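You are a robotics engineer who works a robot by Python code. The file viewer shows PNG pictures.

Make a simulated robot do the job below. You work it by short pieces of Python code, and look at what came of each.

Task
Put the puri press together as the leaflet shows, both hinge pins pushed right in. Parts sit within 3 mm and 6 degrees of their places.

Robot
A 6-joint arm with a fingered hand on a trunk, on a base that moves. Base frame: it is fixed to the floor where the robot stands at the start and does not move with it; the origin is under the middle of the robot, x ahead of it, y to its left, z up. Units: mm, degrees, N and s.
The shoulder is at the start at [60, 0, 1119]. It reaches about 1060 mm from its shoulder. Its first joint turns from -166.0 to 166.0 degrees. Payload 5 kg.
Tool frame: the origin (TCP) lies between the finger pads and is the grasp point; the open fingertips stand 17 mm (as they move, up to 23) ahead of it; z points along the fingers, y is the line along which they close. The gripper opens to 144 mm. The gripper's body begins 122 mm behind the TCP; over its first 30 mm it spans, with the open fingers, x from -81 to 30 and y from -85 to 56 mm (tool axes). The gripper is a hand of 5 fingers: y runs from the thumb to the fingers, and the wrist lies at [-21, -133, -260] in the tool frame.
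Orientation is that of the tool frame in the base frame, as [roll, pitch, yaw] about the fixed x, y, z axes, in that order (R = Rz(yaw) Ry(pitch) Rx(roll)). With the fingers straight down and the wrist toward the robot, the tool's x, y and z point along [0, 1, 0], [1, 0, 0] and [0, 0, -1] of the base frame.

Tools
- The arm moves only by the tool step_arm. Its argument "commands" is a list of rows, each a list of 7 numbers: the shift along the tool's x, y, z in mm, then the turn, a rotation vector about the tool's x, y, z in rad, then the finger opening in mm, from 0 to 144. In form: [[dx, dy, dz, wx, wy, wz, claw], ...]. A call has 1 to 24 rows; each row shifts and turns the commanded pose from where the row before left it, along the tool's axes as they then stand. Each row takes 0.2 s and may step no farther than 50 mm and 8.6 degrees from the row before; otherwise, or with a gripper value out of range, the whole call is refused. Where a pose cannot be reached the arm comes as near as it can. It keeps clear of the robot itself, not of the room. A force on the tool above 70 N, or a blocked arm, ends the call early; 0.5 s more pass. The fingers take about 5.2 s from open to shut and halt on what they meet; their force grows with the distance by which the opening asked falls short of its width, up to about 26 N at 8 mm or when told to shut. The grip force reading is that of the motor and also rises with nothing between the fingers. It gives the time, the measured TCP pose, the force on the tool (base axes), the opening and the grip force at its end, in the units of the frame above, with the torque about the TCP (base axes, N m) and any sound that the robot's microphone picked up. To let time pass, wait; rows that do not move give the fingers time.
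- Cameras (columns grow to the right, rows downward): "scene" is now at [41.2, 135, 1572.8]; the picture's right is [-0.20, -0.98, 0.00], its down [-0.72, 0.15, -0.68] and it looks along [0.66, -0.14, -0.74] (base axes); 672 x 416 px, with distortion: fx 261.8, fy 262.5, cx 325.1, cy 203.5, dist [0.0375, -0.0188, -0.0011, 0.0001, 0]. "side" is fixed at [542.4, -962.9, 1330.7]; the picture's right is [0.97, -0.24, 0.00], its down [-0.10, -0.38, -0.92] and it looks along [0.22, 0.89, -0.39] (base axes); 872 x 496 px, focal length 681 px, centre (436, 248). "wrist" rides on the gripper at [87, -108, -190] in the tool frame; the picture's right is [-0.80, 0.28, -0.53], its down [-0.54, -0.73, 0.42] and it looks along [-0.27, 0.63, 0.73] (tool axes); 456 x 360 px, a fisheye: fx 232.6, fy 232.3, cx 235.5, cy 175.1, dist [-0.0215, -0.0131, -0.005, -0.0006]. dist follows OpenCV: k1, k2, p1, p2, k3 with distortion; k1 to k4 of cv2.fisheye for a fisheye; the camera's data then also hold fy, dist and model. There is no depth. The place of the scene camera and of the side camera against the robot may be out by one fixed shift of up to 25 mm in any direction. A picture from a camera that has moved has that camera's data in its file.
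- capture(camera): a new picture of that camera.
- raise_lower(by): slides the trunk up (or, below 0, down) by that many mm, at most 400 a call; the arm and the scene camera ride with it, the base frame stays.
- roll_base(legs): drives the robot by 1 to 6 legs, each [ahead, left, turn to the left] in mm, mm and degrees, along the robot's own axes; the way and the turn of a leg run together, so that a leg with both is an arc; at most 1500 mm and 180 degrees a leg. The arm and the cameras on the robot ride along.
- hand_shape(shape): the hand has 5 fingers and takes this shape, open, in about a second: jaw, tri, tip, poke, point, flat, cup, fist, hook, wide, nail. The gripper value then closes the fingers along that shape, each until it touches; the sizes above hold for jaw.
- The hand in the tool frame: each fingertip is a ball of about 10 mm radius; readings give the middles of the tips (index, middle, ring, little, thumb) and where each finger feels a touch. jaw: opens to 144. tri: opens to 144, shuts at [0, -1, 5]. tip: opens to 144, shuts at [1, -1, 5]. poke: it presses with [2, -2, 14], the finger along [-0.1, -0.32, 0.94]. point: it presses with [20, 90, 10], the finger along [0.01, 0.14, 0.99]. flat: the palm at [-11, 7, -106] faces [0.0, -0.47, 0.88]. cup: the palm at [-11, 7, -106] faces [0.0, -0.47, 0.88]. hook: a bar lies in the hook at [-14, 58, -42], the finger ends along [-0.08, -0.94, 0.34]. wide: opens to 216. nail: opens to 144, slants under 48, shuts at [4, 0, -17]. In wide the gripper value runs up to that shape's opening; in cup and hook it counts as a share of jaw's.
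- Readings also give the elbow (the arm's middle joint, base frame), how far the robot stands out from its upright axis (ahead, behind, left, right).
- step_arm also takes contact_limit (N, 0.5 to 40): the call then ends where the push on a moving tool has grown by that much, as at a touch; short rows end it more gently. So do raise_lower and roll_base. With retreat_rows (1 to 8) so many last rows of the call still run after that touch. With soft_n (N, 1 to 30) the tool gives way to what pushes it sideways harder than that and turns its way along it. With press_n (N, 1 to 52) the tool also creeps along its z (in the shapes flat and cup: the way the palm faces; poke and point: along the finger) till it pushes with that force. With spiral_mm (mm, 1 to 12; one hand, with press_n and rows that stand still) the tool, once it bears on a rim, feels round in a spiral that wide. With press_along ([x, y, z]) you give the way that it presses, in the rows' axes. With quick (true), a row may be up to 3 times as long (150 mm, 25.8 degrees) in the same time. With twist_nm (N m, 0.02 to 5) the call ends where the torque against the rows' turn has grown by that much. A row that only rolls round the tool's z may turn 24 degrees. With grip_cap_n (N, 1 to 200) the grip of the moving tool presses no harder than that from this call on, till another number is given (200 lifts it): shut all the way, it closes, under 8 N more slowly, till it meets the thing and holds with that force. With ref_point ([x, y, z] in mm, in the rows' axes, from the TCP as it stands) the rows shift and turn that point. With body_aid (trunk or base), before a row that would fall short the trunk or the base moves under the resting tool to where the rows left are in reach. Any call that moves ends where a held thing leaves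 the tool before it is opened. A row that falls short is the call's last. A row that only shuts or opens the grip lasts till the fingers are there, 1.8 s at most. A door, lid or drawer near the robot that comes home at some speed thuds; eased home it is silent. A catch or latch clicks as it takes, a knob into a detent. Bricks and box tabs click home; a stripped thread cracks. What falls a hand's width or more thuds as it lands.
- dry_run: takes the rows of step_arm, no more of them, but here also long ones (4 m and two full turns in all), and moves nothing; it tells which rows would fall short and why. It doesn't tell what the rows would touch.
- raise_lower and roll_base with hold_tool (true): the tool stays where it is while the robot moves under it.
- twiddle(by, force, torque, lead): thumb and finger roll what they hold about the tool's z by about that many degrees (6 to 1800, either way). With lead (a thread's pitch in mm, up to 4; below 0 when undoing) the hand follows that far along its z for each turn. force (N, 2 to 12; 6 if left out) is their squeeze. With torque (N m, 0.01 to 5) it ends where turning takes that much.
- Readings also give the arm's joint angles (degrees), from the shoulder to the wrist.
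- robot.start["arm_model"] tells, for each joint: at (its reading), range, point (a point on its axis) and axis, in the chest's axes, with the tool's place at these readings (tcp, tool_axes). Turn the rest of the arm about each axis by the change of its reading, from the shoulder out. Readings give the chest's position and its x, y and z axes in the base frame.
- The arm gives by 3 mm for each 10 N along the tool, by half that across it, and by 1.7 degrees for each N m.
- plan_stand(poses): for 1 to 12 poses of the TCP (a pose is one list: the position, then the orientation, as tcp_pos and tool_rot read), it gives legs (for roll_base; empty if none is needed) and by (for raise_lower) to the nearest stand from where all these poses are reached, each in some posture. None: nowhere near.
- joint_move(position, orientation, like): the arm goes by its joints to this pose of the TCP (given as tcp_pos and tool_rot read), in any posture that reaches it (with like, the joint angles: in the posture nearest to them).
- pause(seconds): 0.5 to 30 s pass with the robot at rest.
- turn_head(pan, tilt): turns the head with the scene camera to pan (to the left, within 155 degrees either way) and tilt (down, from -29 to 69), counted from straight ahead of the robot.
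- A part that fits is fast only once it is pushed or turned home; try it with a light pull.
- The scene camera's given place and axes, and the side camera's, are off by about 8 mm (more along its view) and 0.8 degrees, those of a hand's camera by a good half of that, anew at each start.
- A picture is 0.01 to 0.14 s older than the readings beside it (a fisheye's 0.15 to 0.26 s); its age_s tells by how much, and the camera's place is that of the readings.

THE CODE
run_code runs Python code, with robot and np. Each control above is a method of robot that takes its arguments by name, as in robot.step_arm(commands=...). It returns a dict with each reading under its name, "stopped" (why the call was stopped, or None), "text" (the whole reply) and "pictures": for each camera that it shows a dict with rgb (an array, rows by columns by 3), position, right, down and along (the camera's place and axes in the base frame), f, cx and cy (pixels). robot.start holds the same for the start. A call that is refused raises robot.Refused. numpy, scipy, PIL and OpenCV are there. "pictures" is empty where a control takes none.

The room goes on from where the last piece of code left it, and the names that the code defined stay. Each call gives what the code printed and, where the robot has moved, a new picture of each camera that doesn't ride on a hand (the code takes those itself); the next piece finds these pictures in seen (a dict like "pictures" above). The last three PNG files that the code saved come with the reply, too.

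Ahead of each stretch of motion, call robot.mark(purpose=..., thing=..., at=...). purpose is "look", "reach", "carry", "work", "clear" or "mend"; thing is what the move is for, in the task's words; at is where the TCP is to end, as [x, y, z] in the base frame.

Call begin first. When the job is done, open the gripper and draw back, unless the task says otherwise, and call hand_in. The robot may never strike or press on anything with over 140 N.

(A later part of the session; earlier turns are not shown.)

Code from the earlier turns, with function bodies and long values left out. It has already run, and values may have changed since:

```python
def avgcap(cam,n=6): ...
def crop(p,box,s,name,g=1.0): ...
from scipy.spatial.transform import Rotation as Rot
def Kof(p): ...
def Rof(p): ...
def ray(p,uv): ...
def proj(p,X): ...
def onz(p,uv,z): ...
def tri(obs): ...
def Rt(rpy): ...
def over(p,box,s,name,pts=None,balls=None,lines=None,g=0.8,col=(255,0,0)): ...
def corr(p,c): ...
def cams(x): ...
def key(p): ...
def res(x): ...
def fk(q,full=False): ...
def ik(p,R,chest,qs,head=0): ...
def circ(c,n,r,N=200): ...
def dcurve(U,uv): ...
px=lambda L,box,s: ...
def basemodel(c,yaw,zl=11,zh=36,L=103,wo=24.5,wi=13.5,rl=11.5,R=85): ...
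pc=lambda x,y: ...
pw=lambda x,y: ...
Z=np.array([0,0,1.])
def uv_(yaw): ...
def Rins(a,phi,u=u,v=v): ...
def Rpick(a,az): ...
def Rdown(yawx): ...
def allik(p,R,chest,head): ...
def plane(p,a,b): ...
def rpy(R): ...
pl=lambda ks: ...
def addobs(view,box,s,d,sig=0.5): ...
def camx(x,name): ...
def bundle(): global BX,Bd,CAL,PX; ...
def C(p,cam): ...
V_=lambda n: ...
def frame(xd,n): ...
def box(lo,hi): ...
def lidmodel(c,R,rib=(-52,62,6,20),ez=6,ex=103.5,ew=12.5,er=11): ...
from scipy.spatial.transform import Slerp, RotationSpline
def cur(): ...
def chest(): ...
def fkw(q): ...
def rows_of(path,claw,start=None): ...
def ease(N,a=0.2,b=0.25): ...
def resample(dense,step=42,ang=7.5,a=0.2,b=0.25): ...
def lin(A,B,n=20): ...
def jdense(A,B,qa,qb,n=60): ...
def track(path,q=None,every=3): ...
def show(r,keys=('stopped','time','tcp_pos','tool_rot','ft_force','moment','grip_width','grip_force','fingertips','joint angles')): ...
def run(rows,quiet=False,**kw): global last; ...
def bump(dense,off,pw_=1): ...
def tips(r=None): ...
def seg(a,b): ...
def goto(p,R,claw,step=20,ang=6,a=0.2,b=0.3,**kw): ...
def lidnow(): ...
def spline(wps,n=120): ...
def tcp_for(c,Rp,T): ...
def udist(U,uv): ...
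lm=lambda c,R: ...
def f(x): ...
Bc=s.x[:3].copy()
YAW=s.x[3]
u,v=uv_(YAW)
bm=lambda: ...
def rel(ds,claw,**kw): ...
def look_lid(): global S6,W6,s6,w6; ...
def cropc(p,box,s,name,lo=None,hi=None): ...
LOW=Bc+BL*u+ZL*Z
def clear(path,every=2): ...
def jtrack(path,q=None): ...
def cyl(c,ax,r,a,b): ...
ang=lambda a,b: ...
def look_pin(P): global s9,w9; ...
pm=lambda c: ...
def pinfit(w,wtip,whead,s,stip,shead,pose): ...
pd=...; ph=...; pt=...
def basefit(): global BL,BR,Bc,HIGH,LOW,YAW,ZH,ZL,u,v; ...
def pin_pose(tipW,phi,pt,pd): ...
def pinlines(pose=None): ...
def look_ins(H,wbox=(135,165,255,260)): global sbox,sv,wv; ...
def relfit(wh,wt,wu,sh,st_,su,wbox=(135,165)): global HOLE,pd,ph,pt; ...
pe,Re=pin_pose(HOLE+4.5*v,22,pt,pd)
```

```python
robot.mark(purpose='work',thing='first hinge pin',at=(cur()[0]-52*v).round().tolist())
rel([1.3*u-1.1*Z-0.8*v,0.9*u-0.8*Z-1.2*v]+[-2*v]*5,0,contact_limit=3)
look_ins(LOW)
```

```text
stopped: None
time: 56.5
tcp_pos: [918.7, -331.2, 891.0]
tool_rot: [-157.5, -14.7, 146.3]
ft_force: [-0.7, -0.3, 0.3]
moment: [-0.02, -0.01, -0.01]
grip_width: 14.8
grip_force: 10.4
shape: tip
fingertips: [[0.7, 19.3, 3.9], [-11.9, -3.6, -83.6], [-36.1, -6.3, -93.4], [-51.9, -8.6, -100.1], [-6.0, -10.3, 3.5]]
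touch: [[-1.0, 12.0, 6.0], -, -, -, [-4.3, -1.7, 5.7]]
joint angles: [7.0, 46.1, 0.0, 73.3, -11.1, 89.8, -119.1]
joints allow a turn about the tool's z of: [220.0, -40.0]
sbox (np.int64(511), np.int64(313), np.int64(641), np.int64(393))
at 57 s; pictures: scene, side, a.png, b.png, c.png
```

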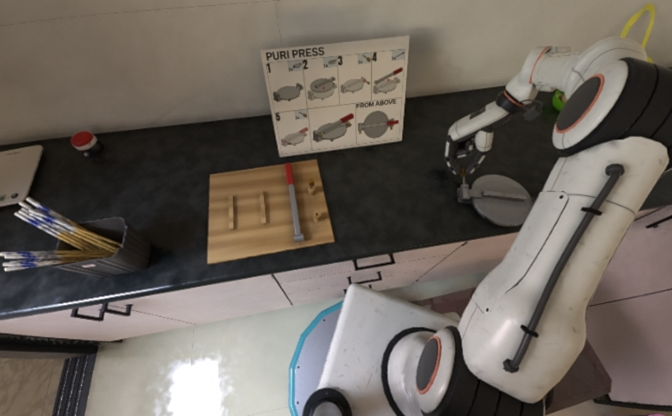

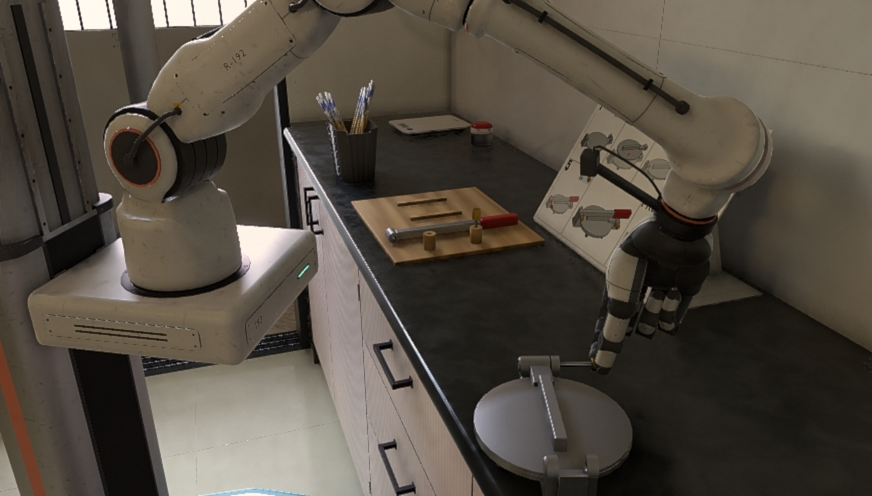

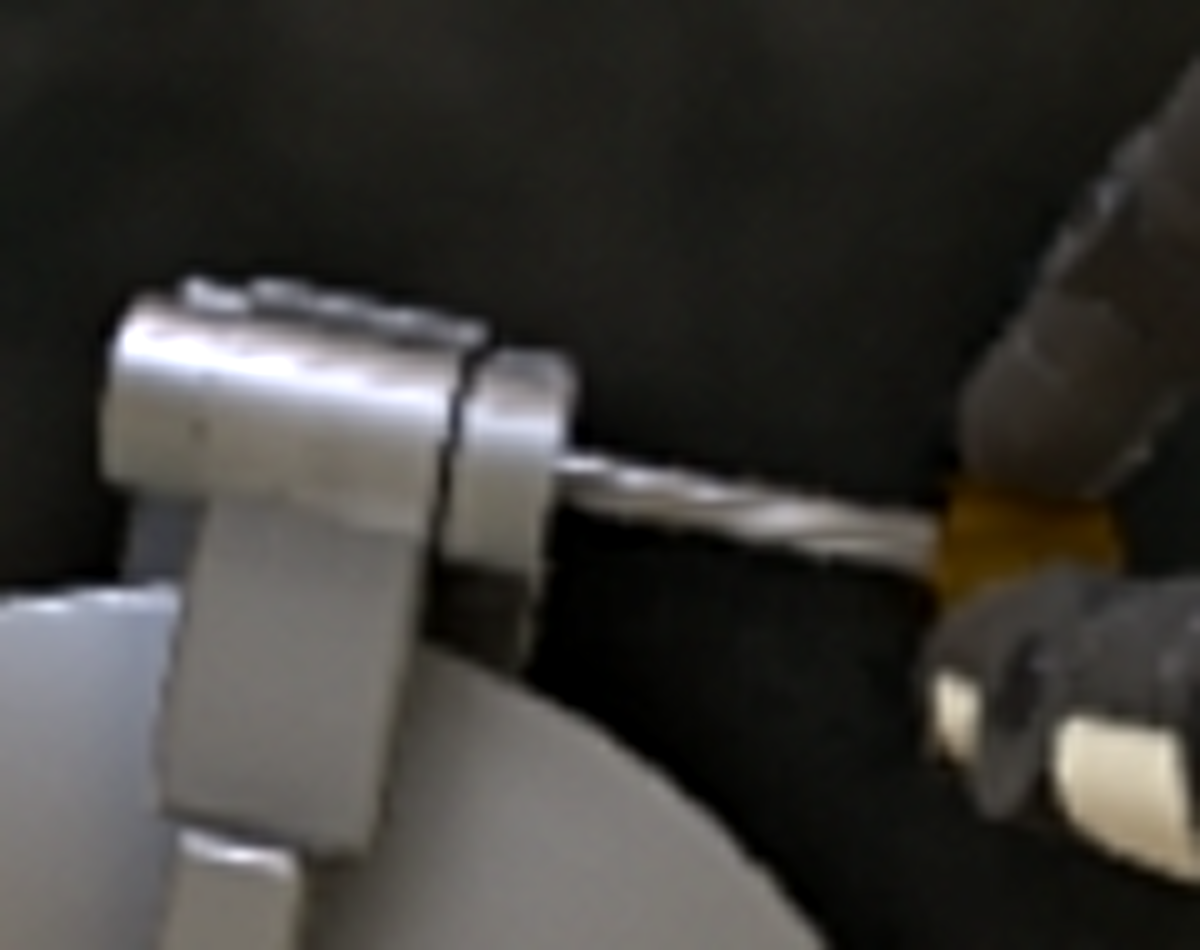

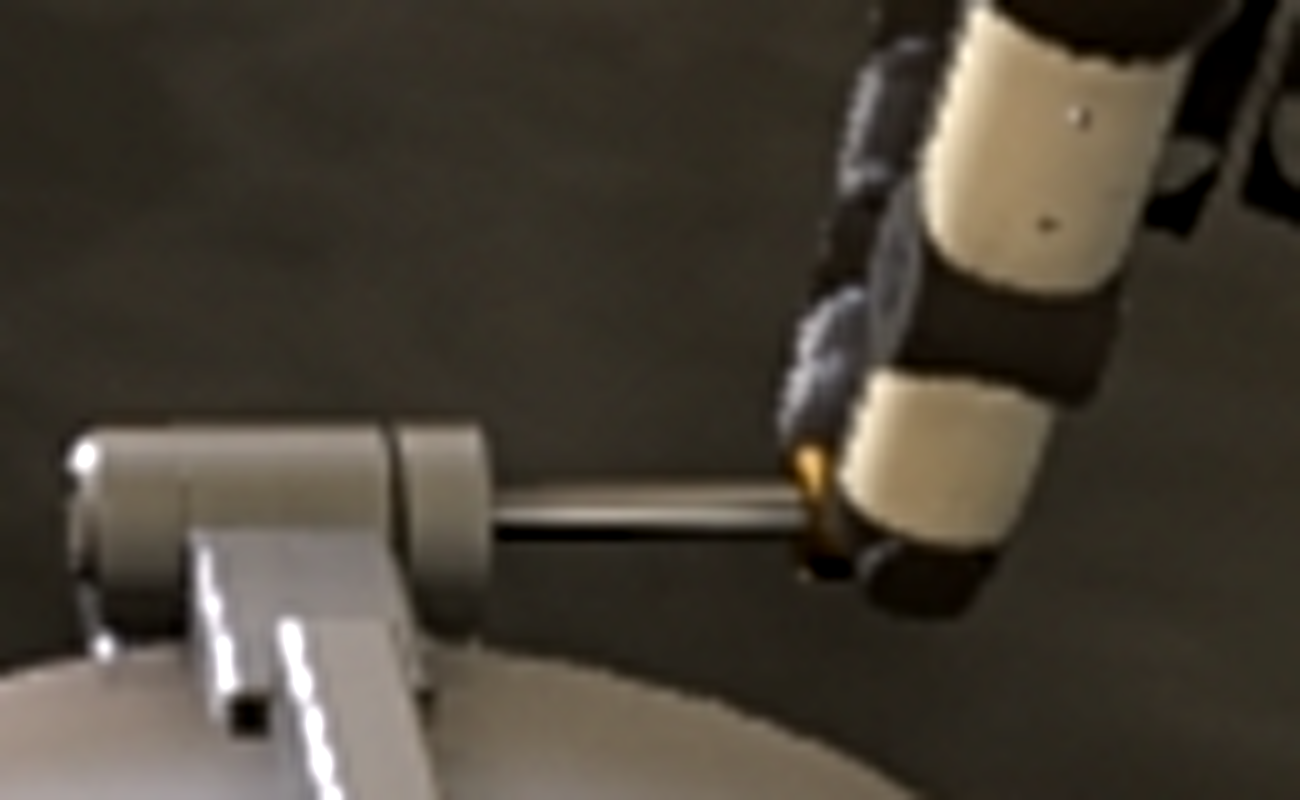

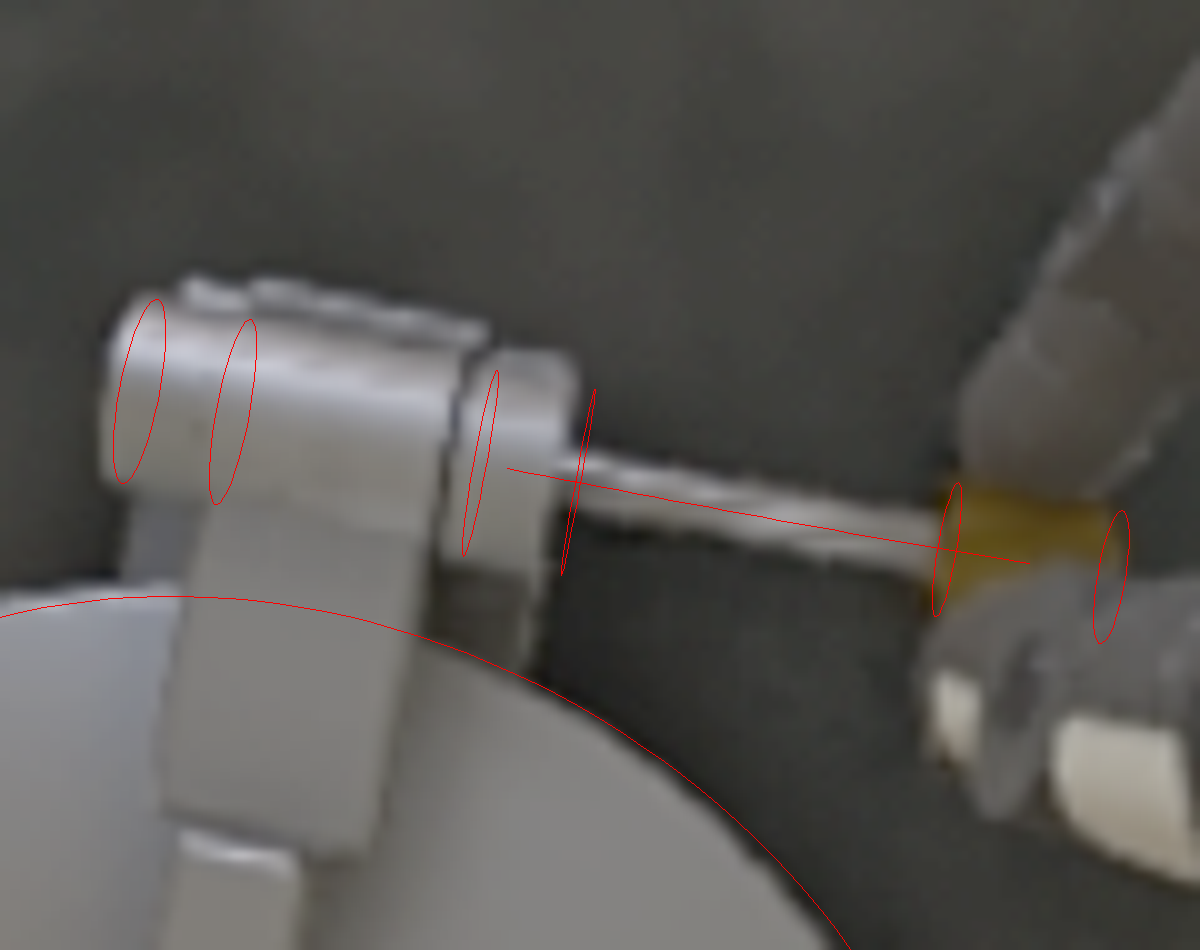

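```python
pA=cur()[0]
rel([-3*v]*10+[-1.5*v]*8,0,contact_limit=4)
print('advanced',(pA-cur()[0])@v)
look_ins(LOW)
```

```text
stopped: stopped in row 18: the force on the tool changed by as much as was asked; the commanded pose now lies on the row's line, as far along as the tool got
time: 60.9
tcp_pos: [879.9, -320.7, 891.0]
tool_rot: [-157.5, -14.7, 146.3]
ft_force: [1.8, -0.6, -0.5]
moment: [0.01, 0.0, -0.02]
grip_width: 14.7
grip_force: 10.2
shape: tip
fingertips: [[1.1, 19.2, 5.3], [-11.9, -3.6, -83.6], [-36.1, -6.3, -93.4], [-51.9, -8.6, -100.1], [-6.0, -10.3, 3.5]]
touch: [[-0.8, 12.2, 5.7], -, -, -, [-5.1, -1.3, 5.5]]
joint angles: [8.1, 40.0, 0.0, 83.8, -9.0, 84.7, -119.3]
joints allow a turn about the tool's z of: [60.0, -40.0]
stopped in row 18: the force on the tool changed by as much as was asked; the commanded pose now lies on the row's line, as far along as the tool got
advanced 40.19024873635058
sbox (np.int64(511), np.int64(313), np.int64(641), np.int64(393))
at 61 s; pictures: scene, side, a.png, b.png, c.png
```

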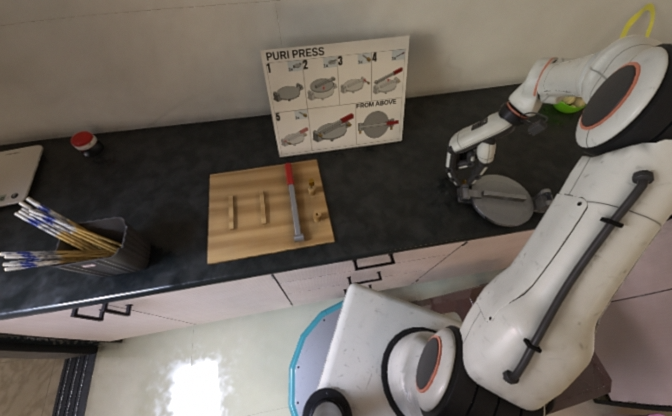

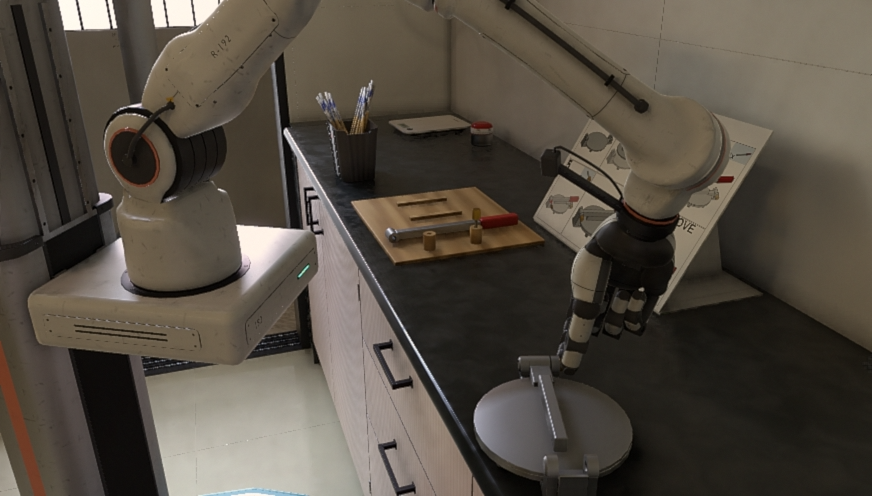

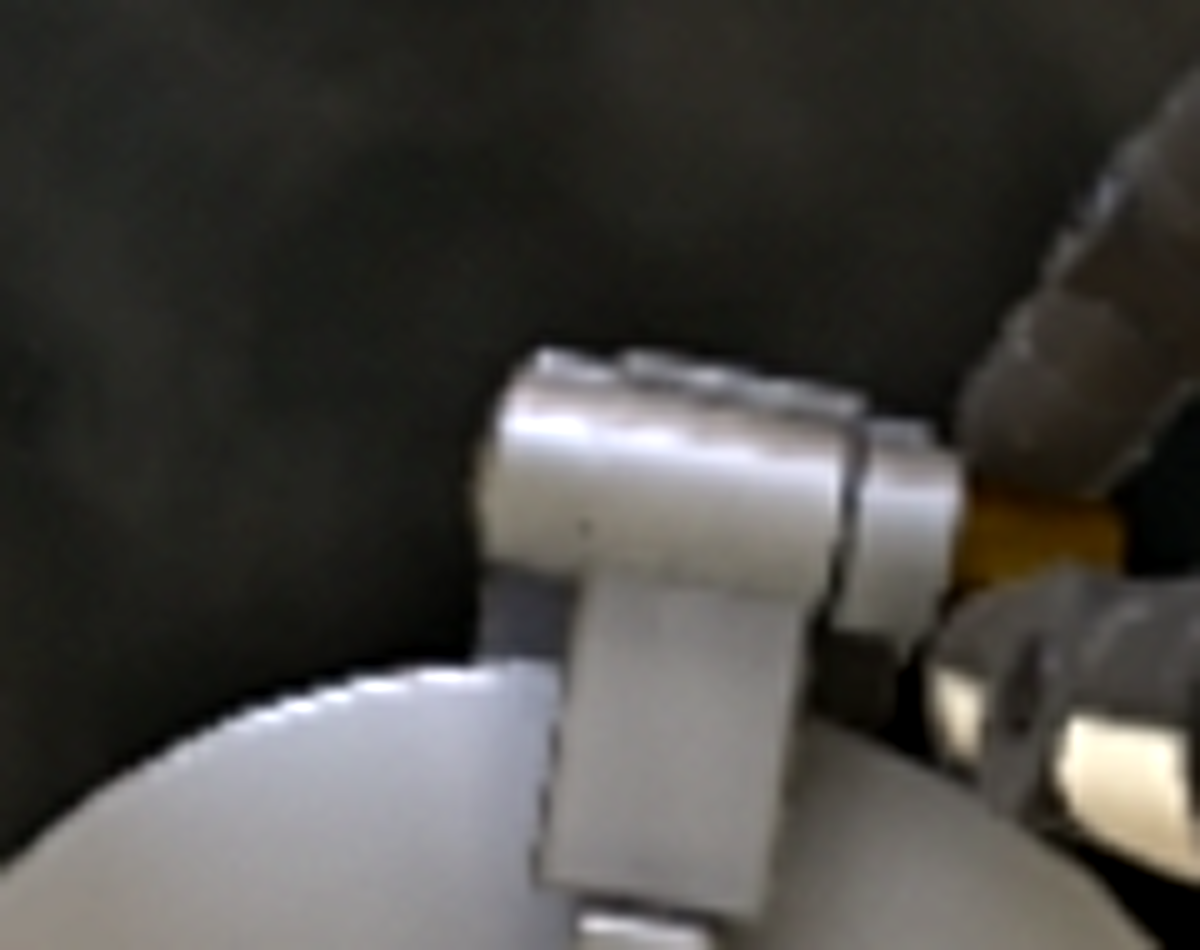

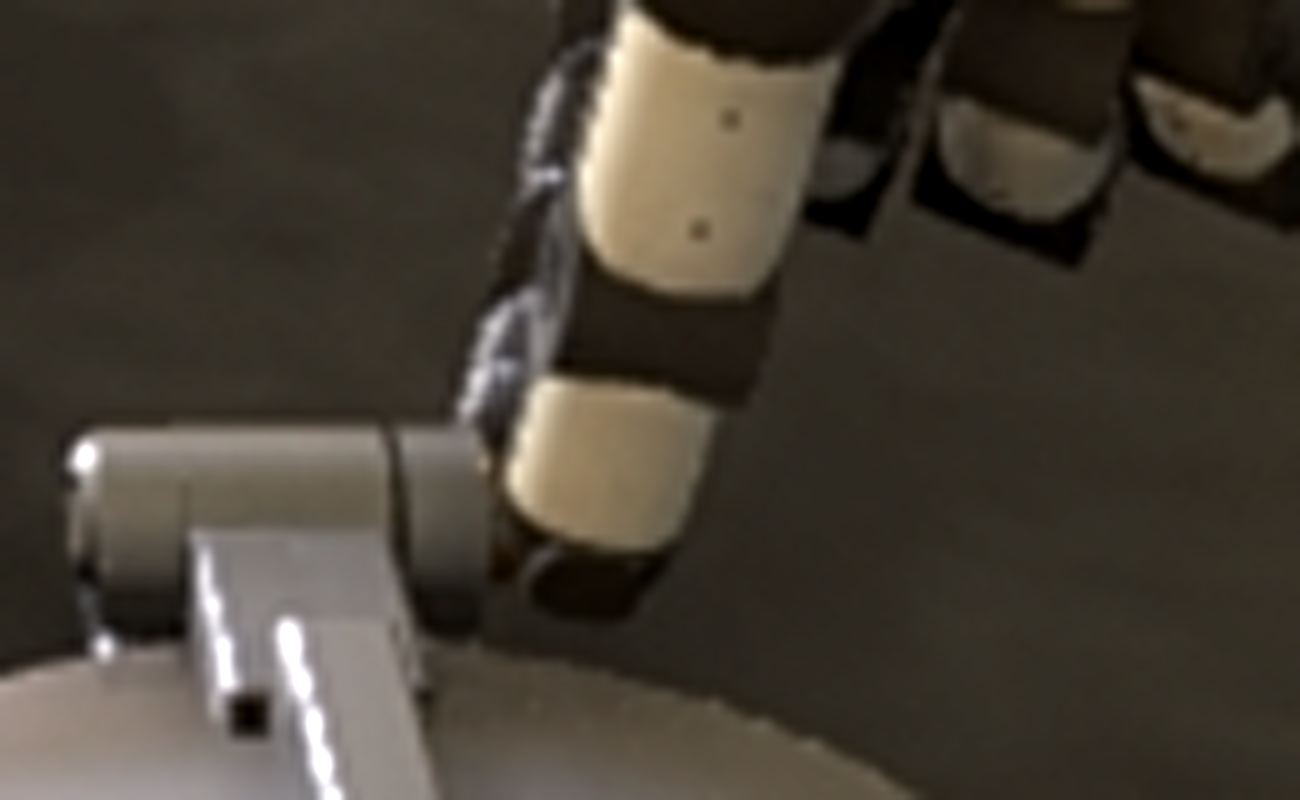

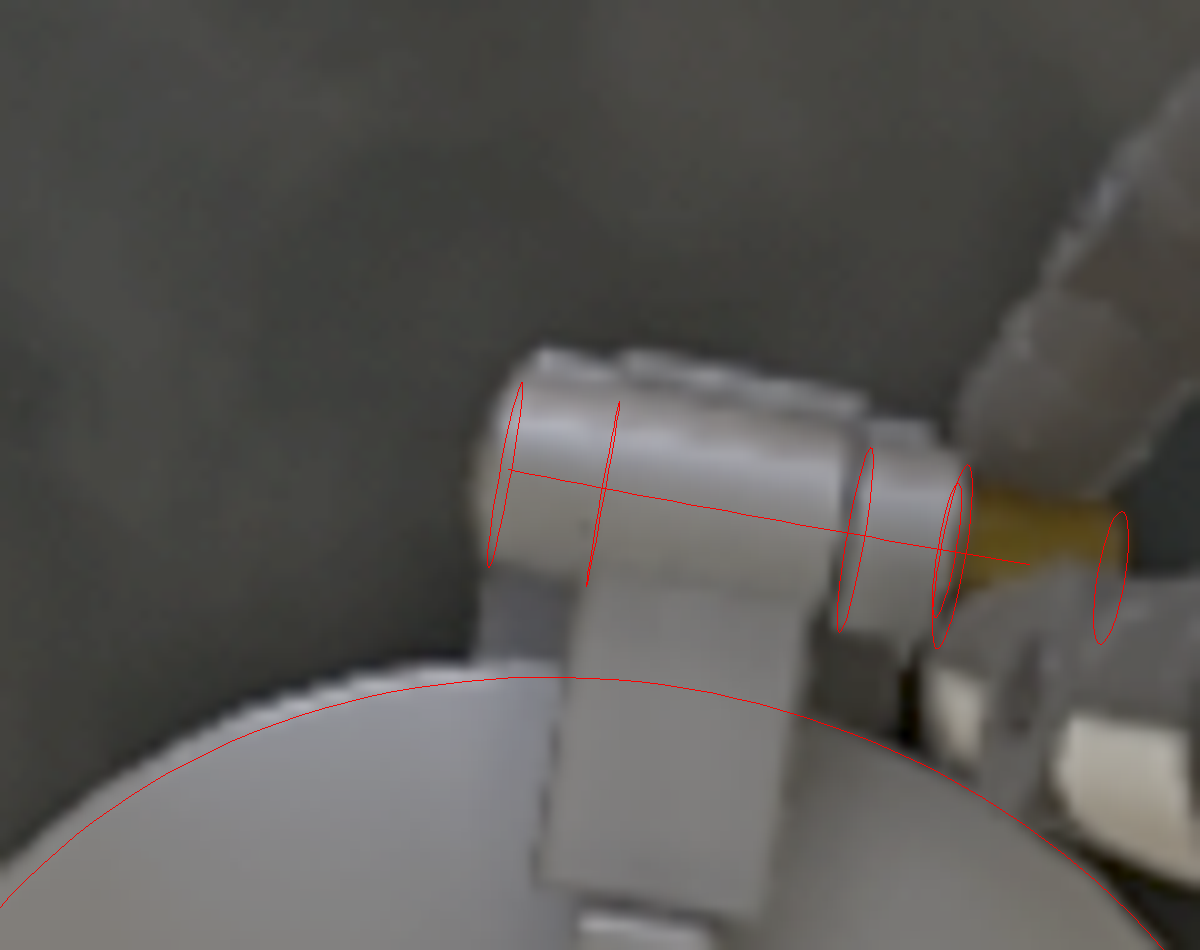

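```python
rel([-0.7*v]*4+[0*v]*2,0,contact_limit=9)
print('advanced',(pA-cur()[0])@v)
look_ins(LOW)
```

```text
stopped: None
time: 62.3
tcp_pos: [878.3, -321.6, 891.3]
tool_rot: [-157.5, -14.5, 146.4]
ft_force: [3.4, -1.1, 0.4]
mean force: [3.22, -0.88, -0.91]
moment: [-0.01, -0.05, 0.01]
grip_width: 14.8
grip_force: 9.9
shape: tip
fingertips: [[1.1, 19.2, 5.3], [-11.9, -3.6, -83.6], [-36.1, -6.3, -93.4], [-51.9, -8.6, -100.1], [-7.4, -10.3, 3.2]]
touch: [[-0.6, 11.9, 5.9], -, -, -, [-4.6, -0.8, 5.5]]
joint angles: [8.2, 39.7, 0.0, 84.3, -8.9, 84.3, -119.3]
joints allow a turn about the tool's z of: [60.0, -40.0]
advanced 41.52050489463008
sbox (np.int64(511), np.int64(313), np.int64(641), np.int64(393))
at 62 s; pictures: scene, side, a.png, b.png, c.png
```

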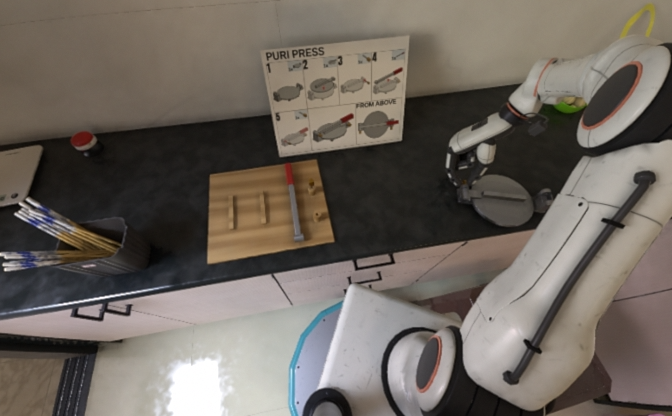

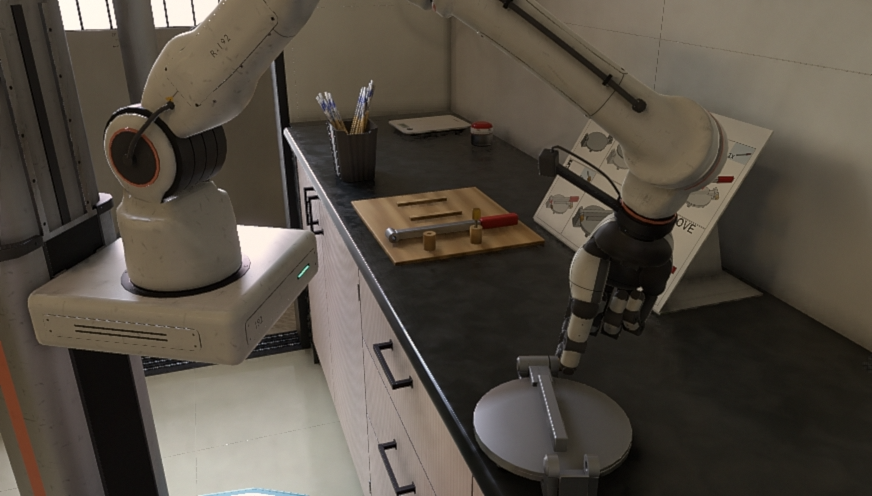

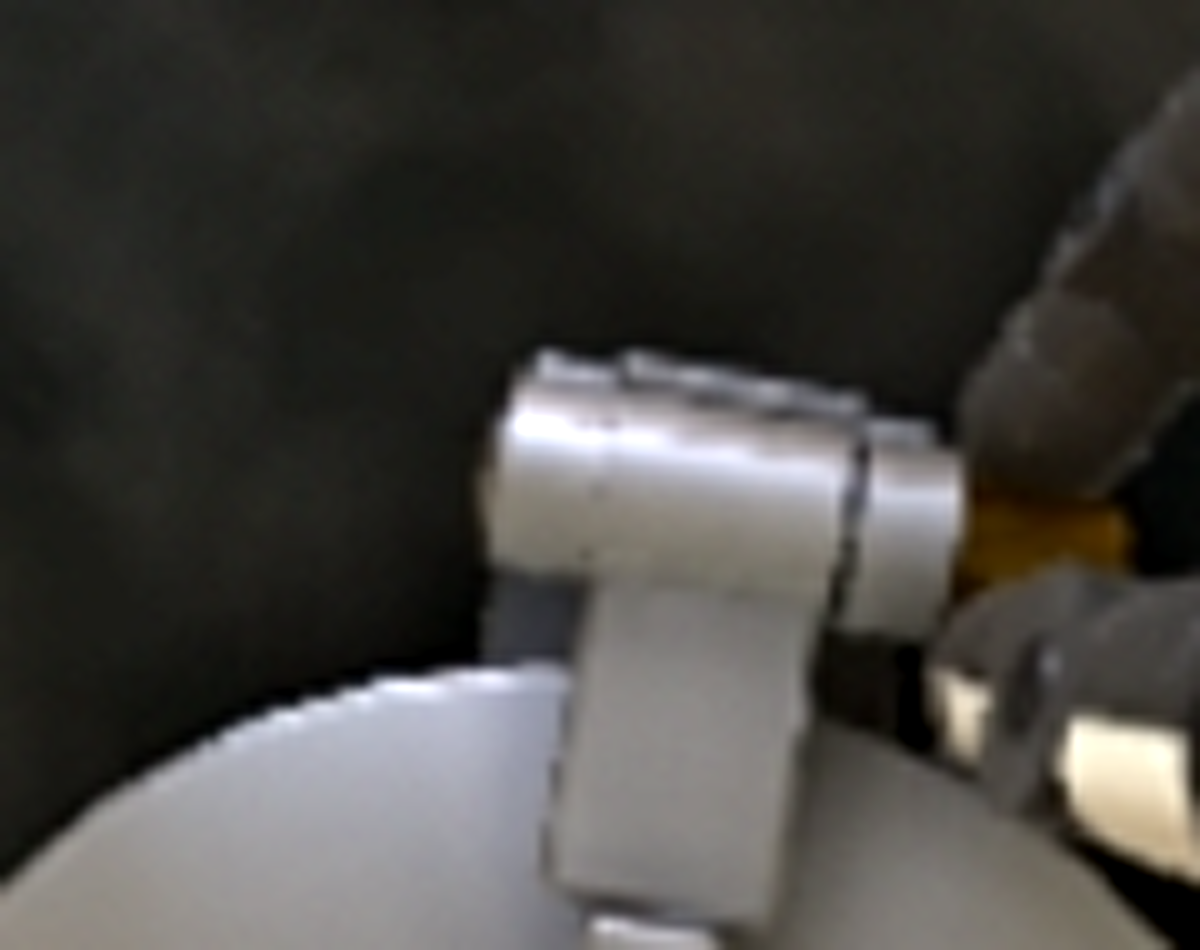

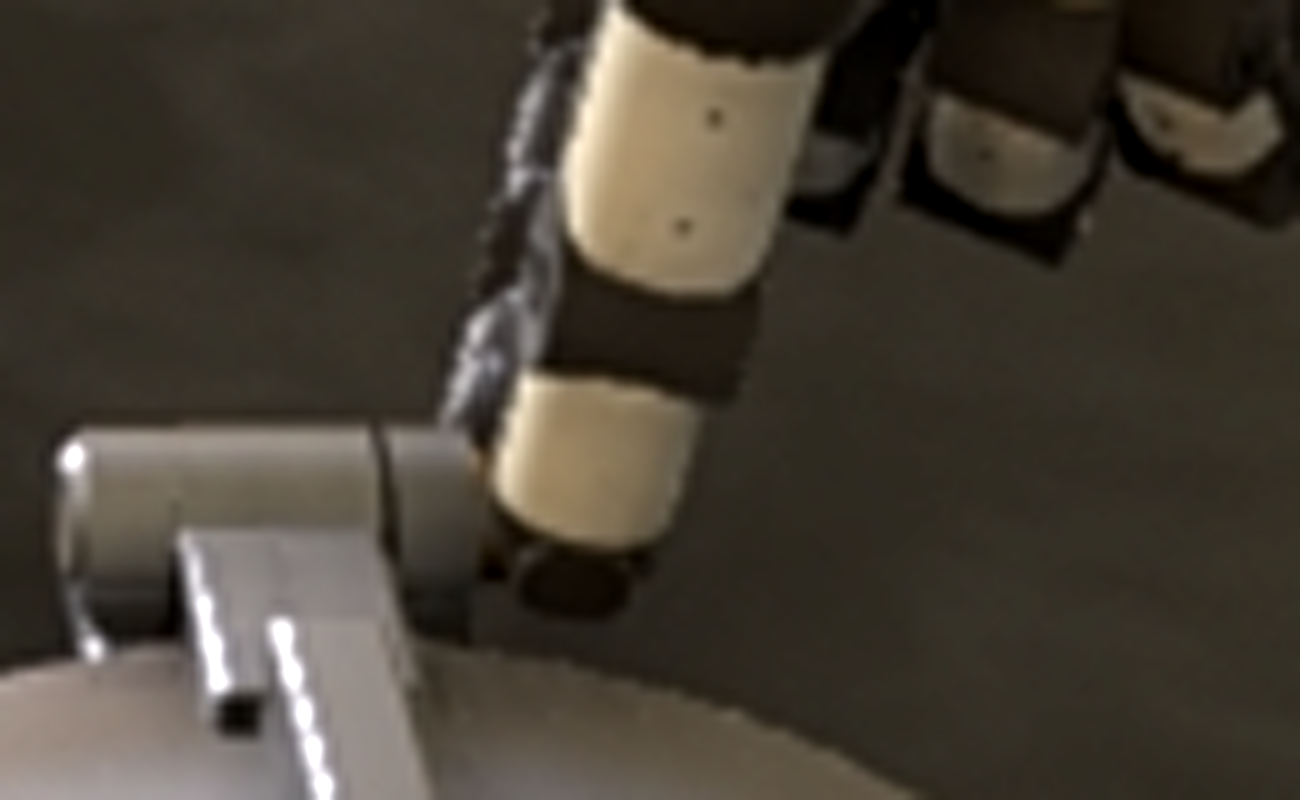

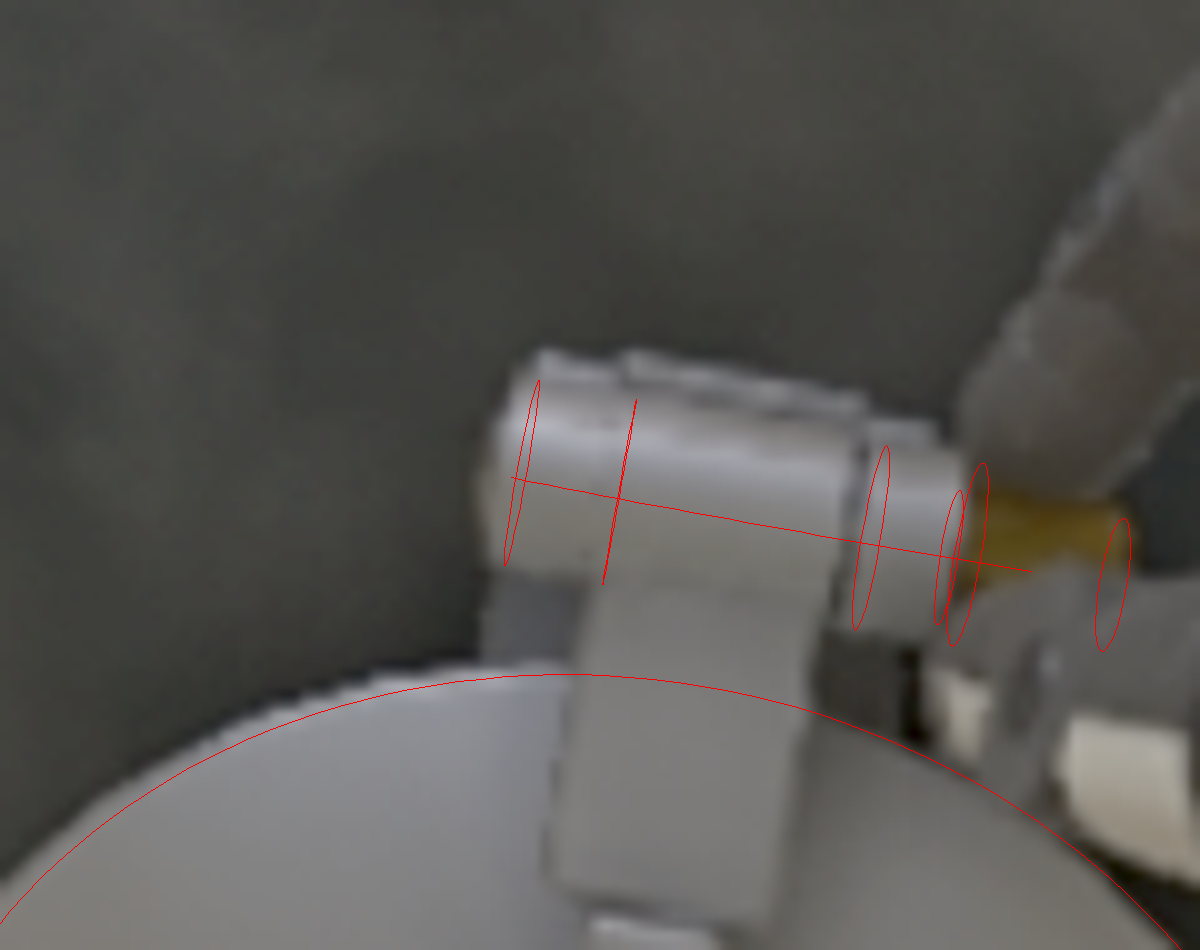

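```python
rel([1.0*v]*4+[0*v]*2,0)
print('advanced',(pA-cur()[0])@v)
look_ins(LOW)
```

```text
stopped: None
time: 63.8
tcp_pos: [880.7, -321.5, 892.1]
tool_rot: [-157.5, -14.7, 146.3]
ft_force: [-1.0, -0.2, -0.6]
mean force: [-0.48, 0.29, -0.13]
moment: [-0.03, 0.01, -0.02]
grip_width: 14.5
grip_force: 5.6
shape: tip
fingertips: [[0.9, 19.9, 5.4], [-12.1, -4.7, -82.7], [-36.1, -6.3, -93.4], [-51.9, -8.6, -100.1], [-4.8, -11.6, 3.7]]
touch: [[-1.0, 12.2, 6.6], -, -, -, [-3.6, -1.9, 6.1]]
joint angles: [8.1, 40.1, 0.0, 83.5, -9.2, 84.9, -119.4]
joints allow a turn about the tool's z of: [60.0, -40.0]
advanced 39.21841002696819
sbox (np.int64(511), np.int64(313), np.int64(641), np.int64(393))
at 64 s; pictures: scene, side, a.png, b.png, c.png
```

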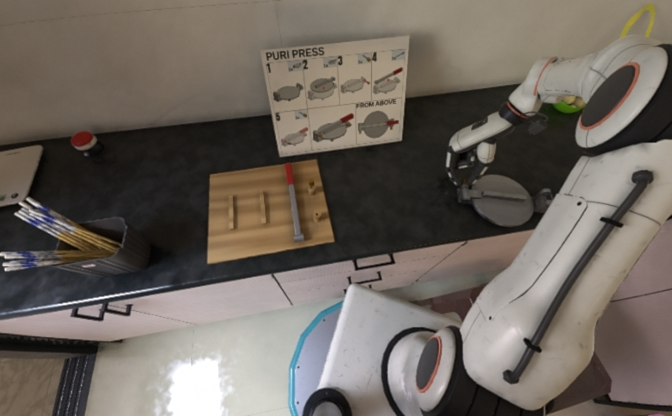

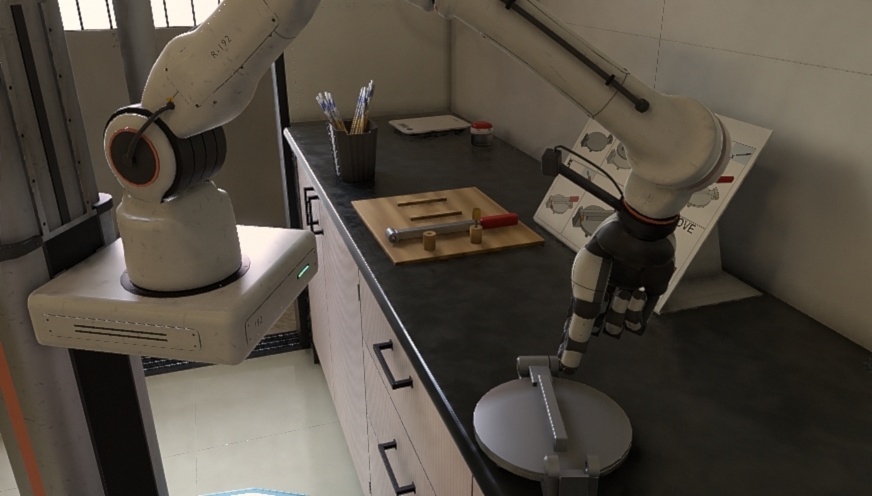

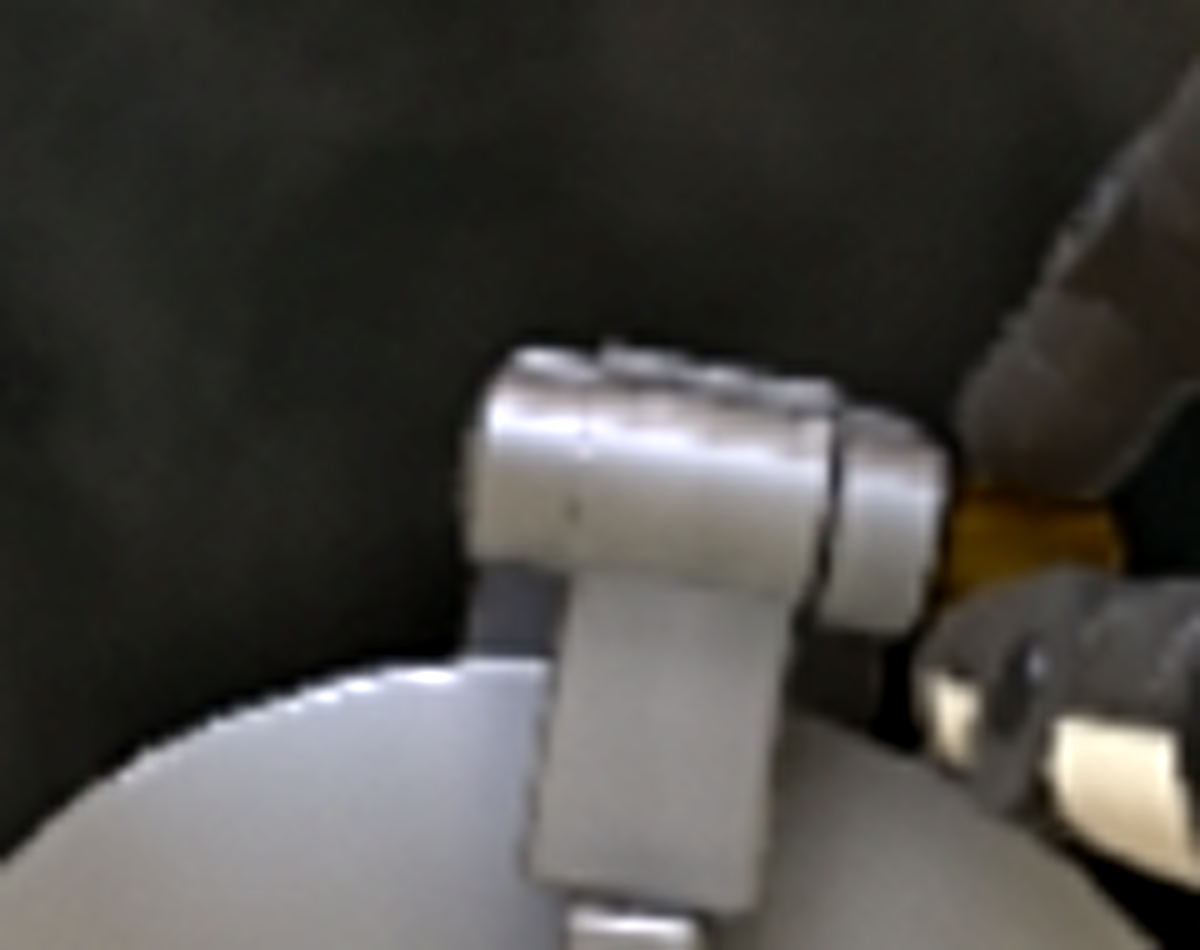

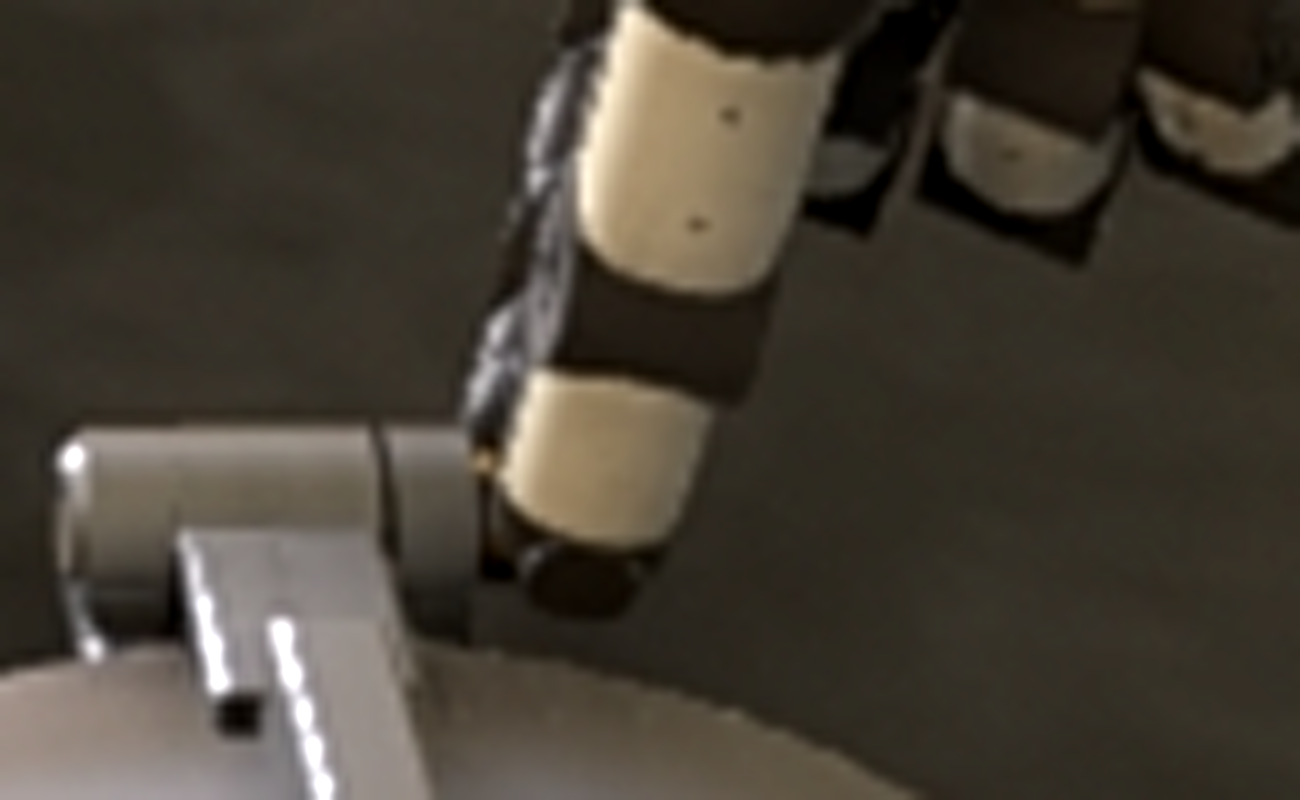

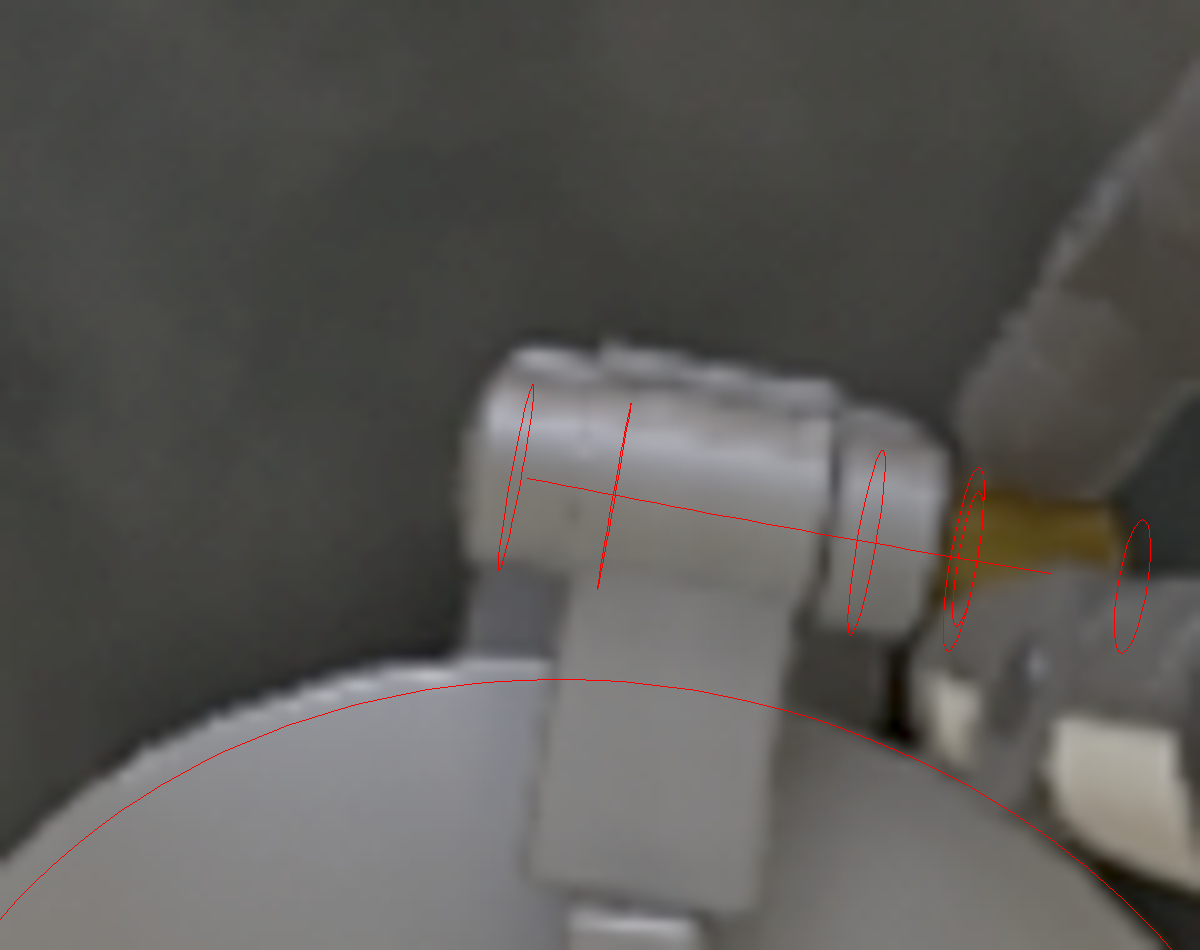

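```python
LOWn=HOLE-24*v-1.5*v
Rs=Rdown(YAW+0.6); psq=LOWn+8.25*v-Rs@[0.3,-1,4.5]
p,R=cur()
robot.mark(purpose='reach',thing='first hinge pin',at=psq.round().tolist())
sl=Slerp([0,1],Rot.from_matrix([R,Rs]))
d=spline([(p,R),(p+[0,0,26],sl(0.06).as_matrix()),((p+psq)/2+[0,0,42],sl(0.55).as_matrix()),(psq+[0,0,27],Rs)])
path=[(p,R)]*3+resample(d,step=10,ang=7,a=0.15,b=0.2); print(len(path)); Q,em=jtrack(path); print(Q[-1].round(),np.abs(np.diff(Q,axis=0)).max(0).round(),em)
rows=rows_of(path,88); rows=rows[2:]; rows[0][6]=26
run(rows)
wv=C(avgcap('wrist'),'wrist'); sv=C(avgcap('side'),'side')
over(wv,(150,140,290,280),8,'a.png',lines=bm(),balls=tips()[[0,4]],g=0.55); over(sv,(480,300,620,400),9,'b.png',balls=tips()[[0,4]],g=0.55)
```

```text
18
[ 15.   9.   0. 131.  66.  19. -96.] [ 1.  3.  0.  5. 10.  7.  5.] 3.941625575603259e-12
stopped: None
time: 68.4
tcp_pos: [857.3, -312.6, 914.2]
tool_rot: [179.9, -0.1, 76.5]
ft_force: [-0.6, -0.8, 0.3]
moment: [0.0, 0.03, 0.03]
grip_width: 87.6
grip_force: 0.2
shape: tip
fingertips: [[0.5, 54.0, 5.4], [-12.9, -4.9, -67.9], [-34.9, -10.1, -78.6], [-52.5, -11.3, -87.8], [0.3, -55.5, 3.9]]
joint angles: [15.2, 9.0, 0.0, 131.0, 65.3, 19.6, -96.5]
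joints allow a turn about the tool's z of: [10.0, -100.0]
at 68 s; pictures: scene, side, a.png, b.png
```

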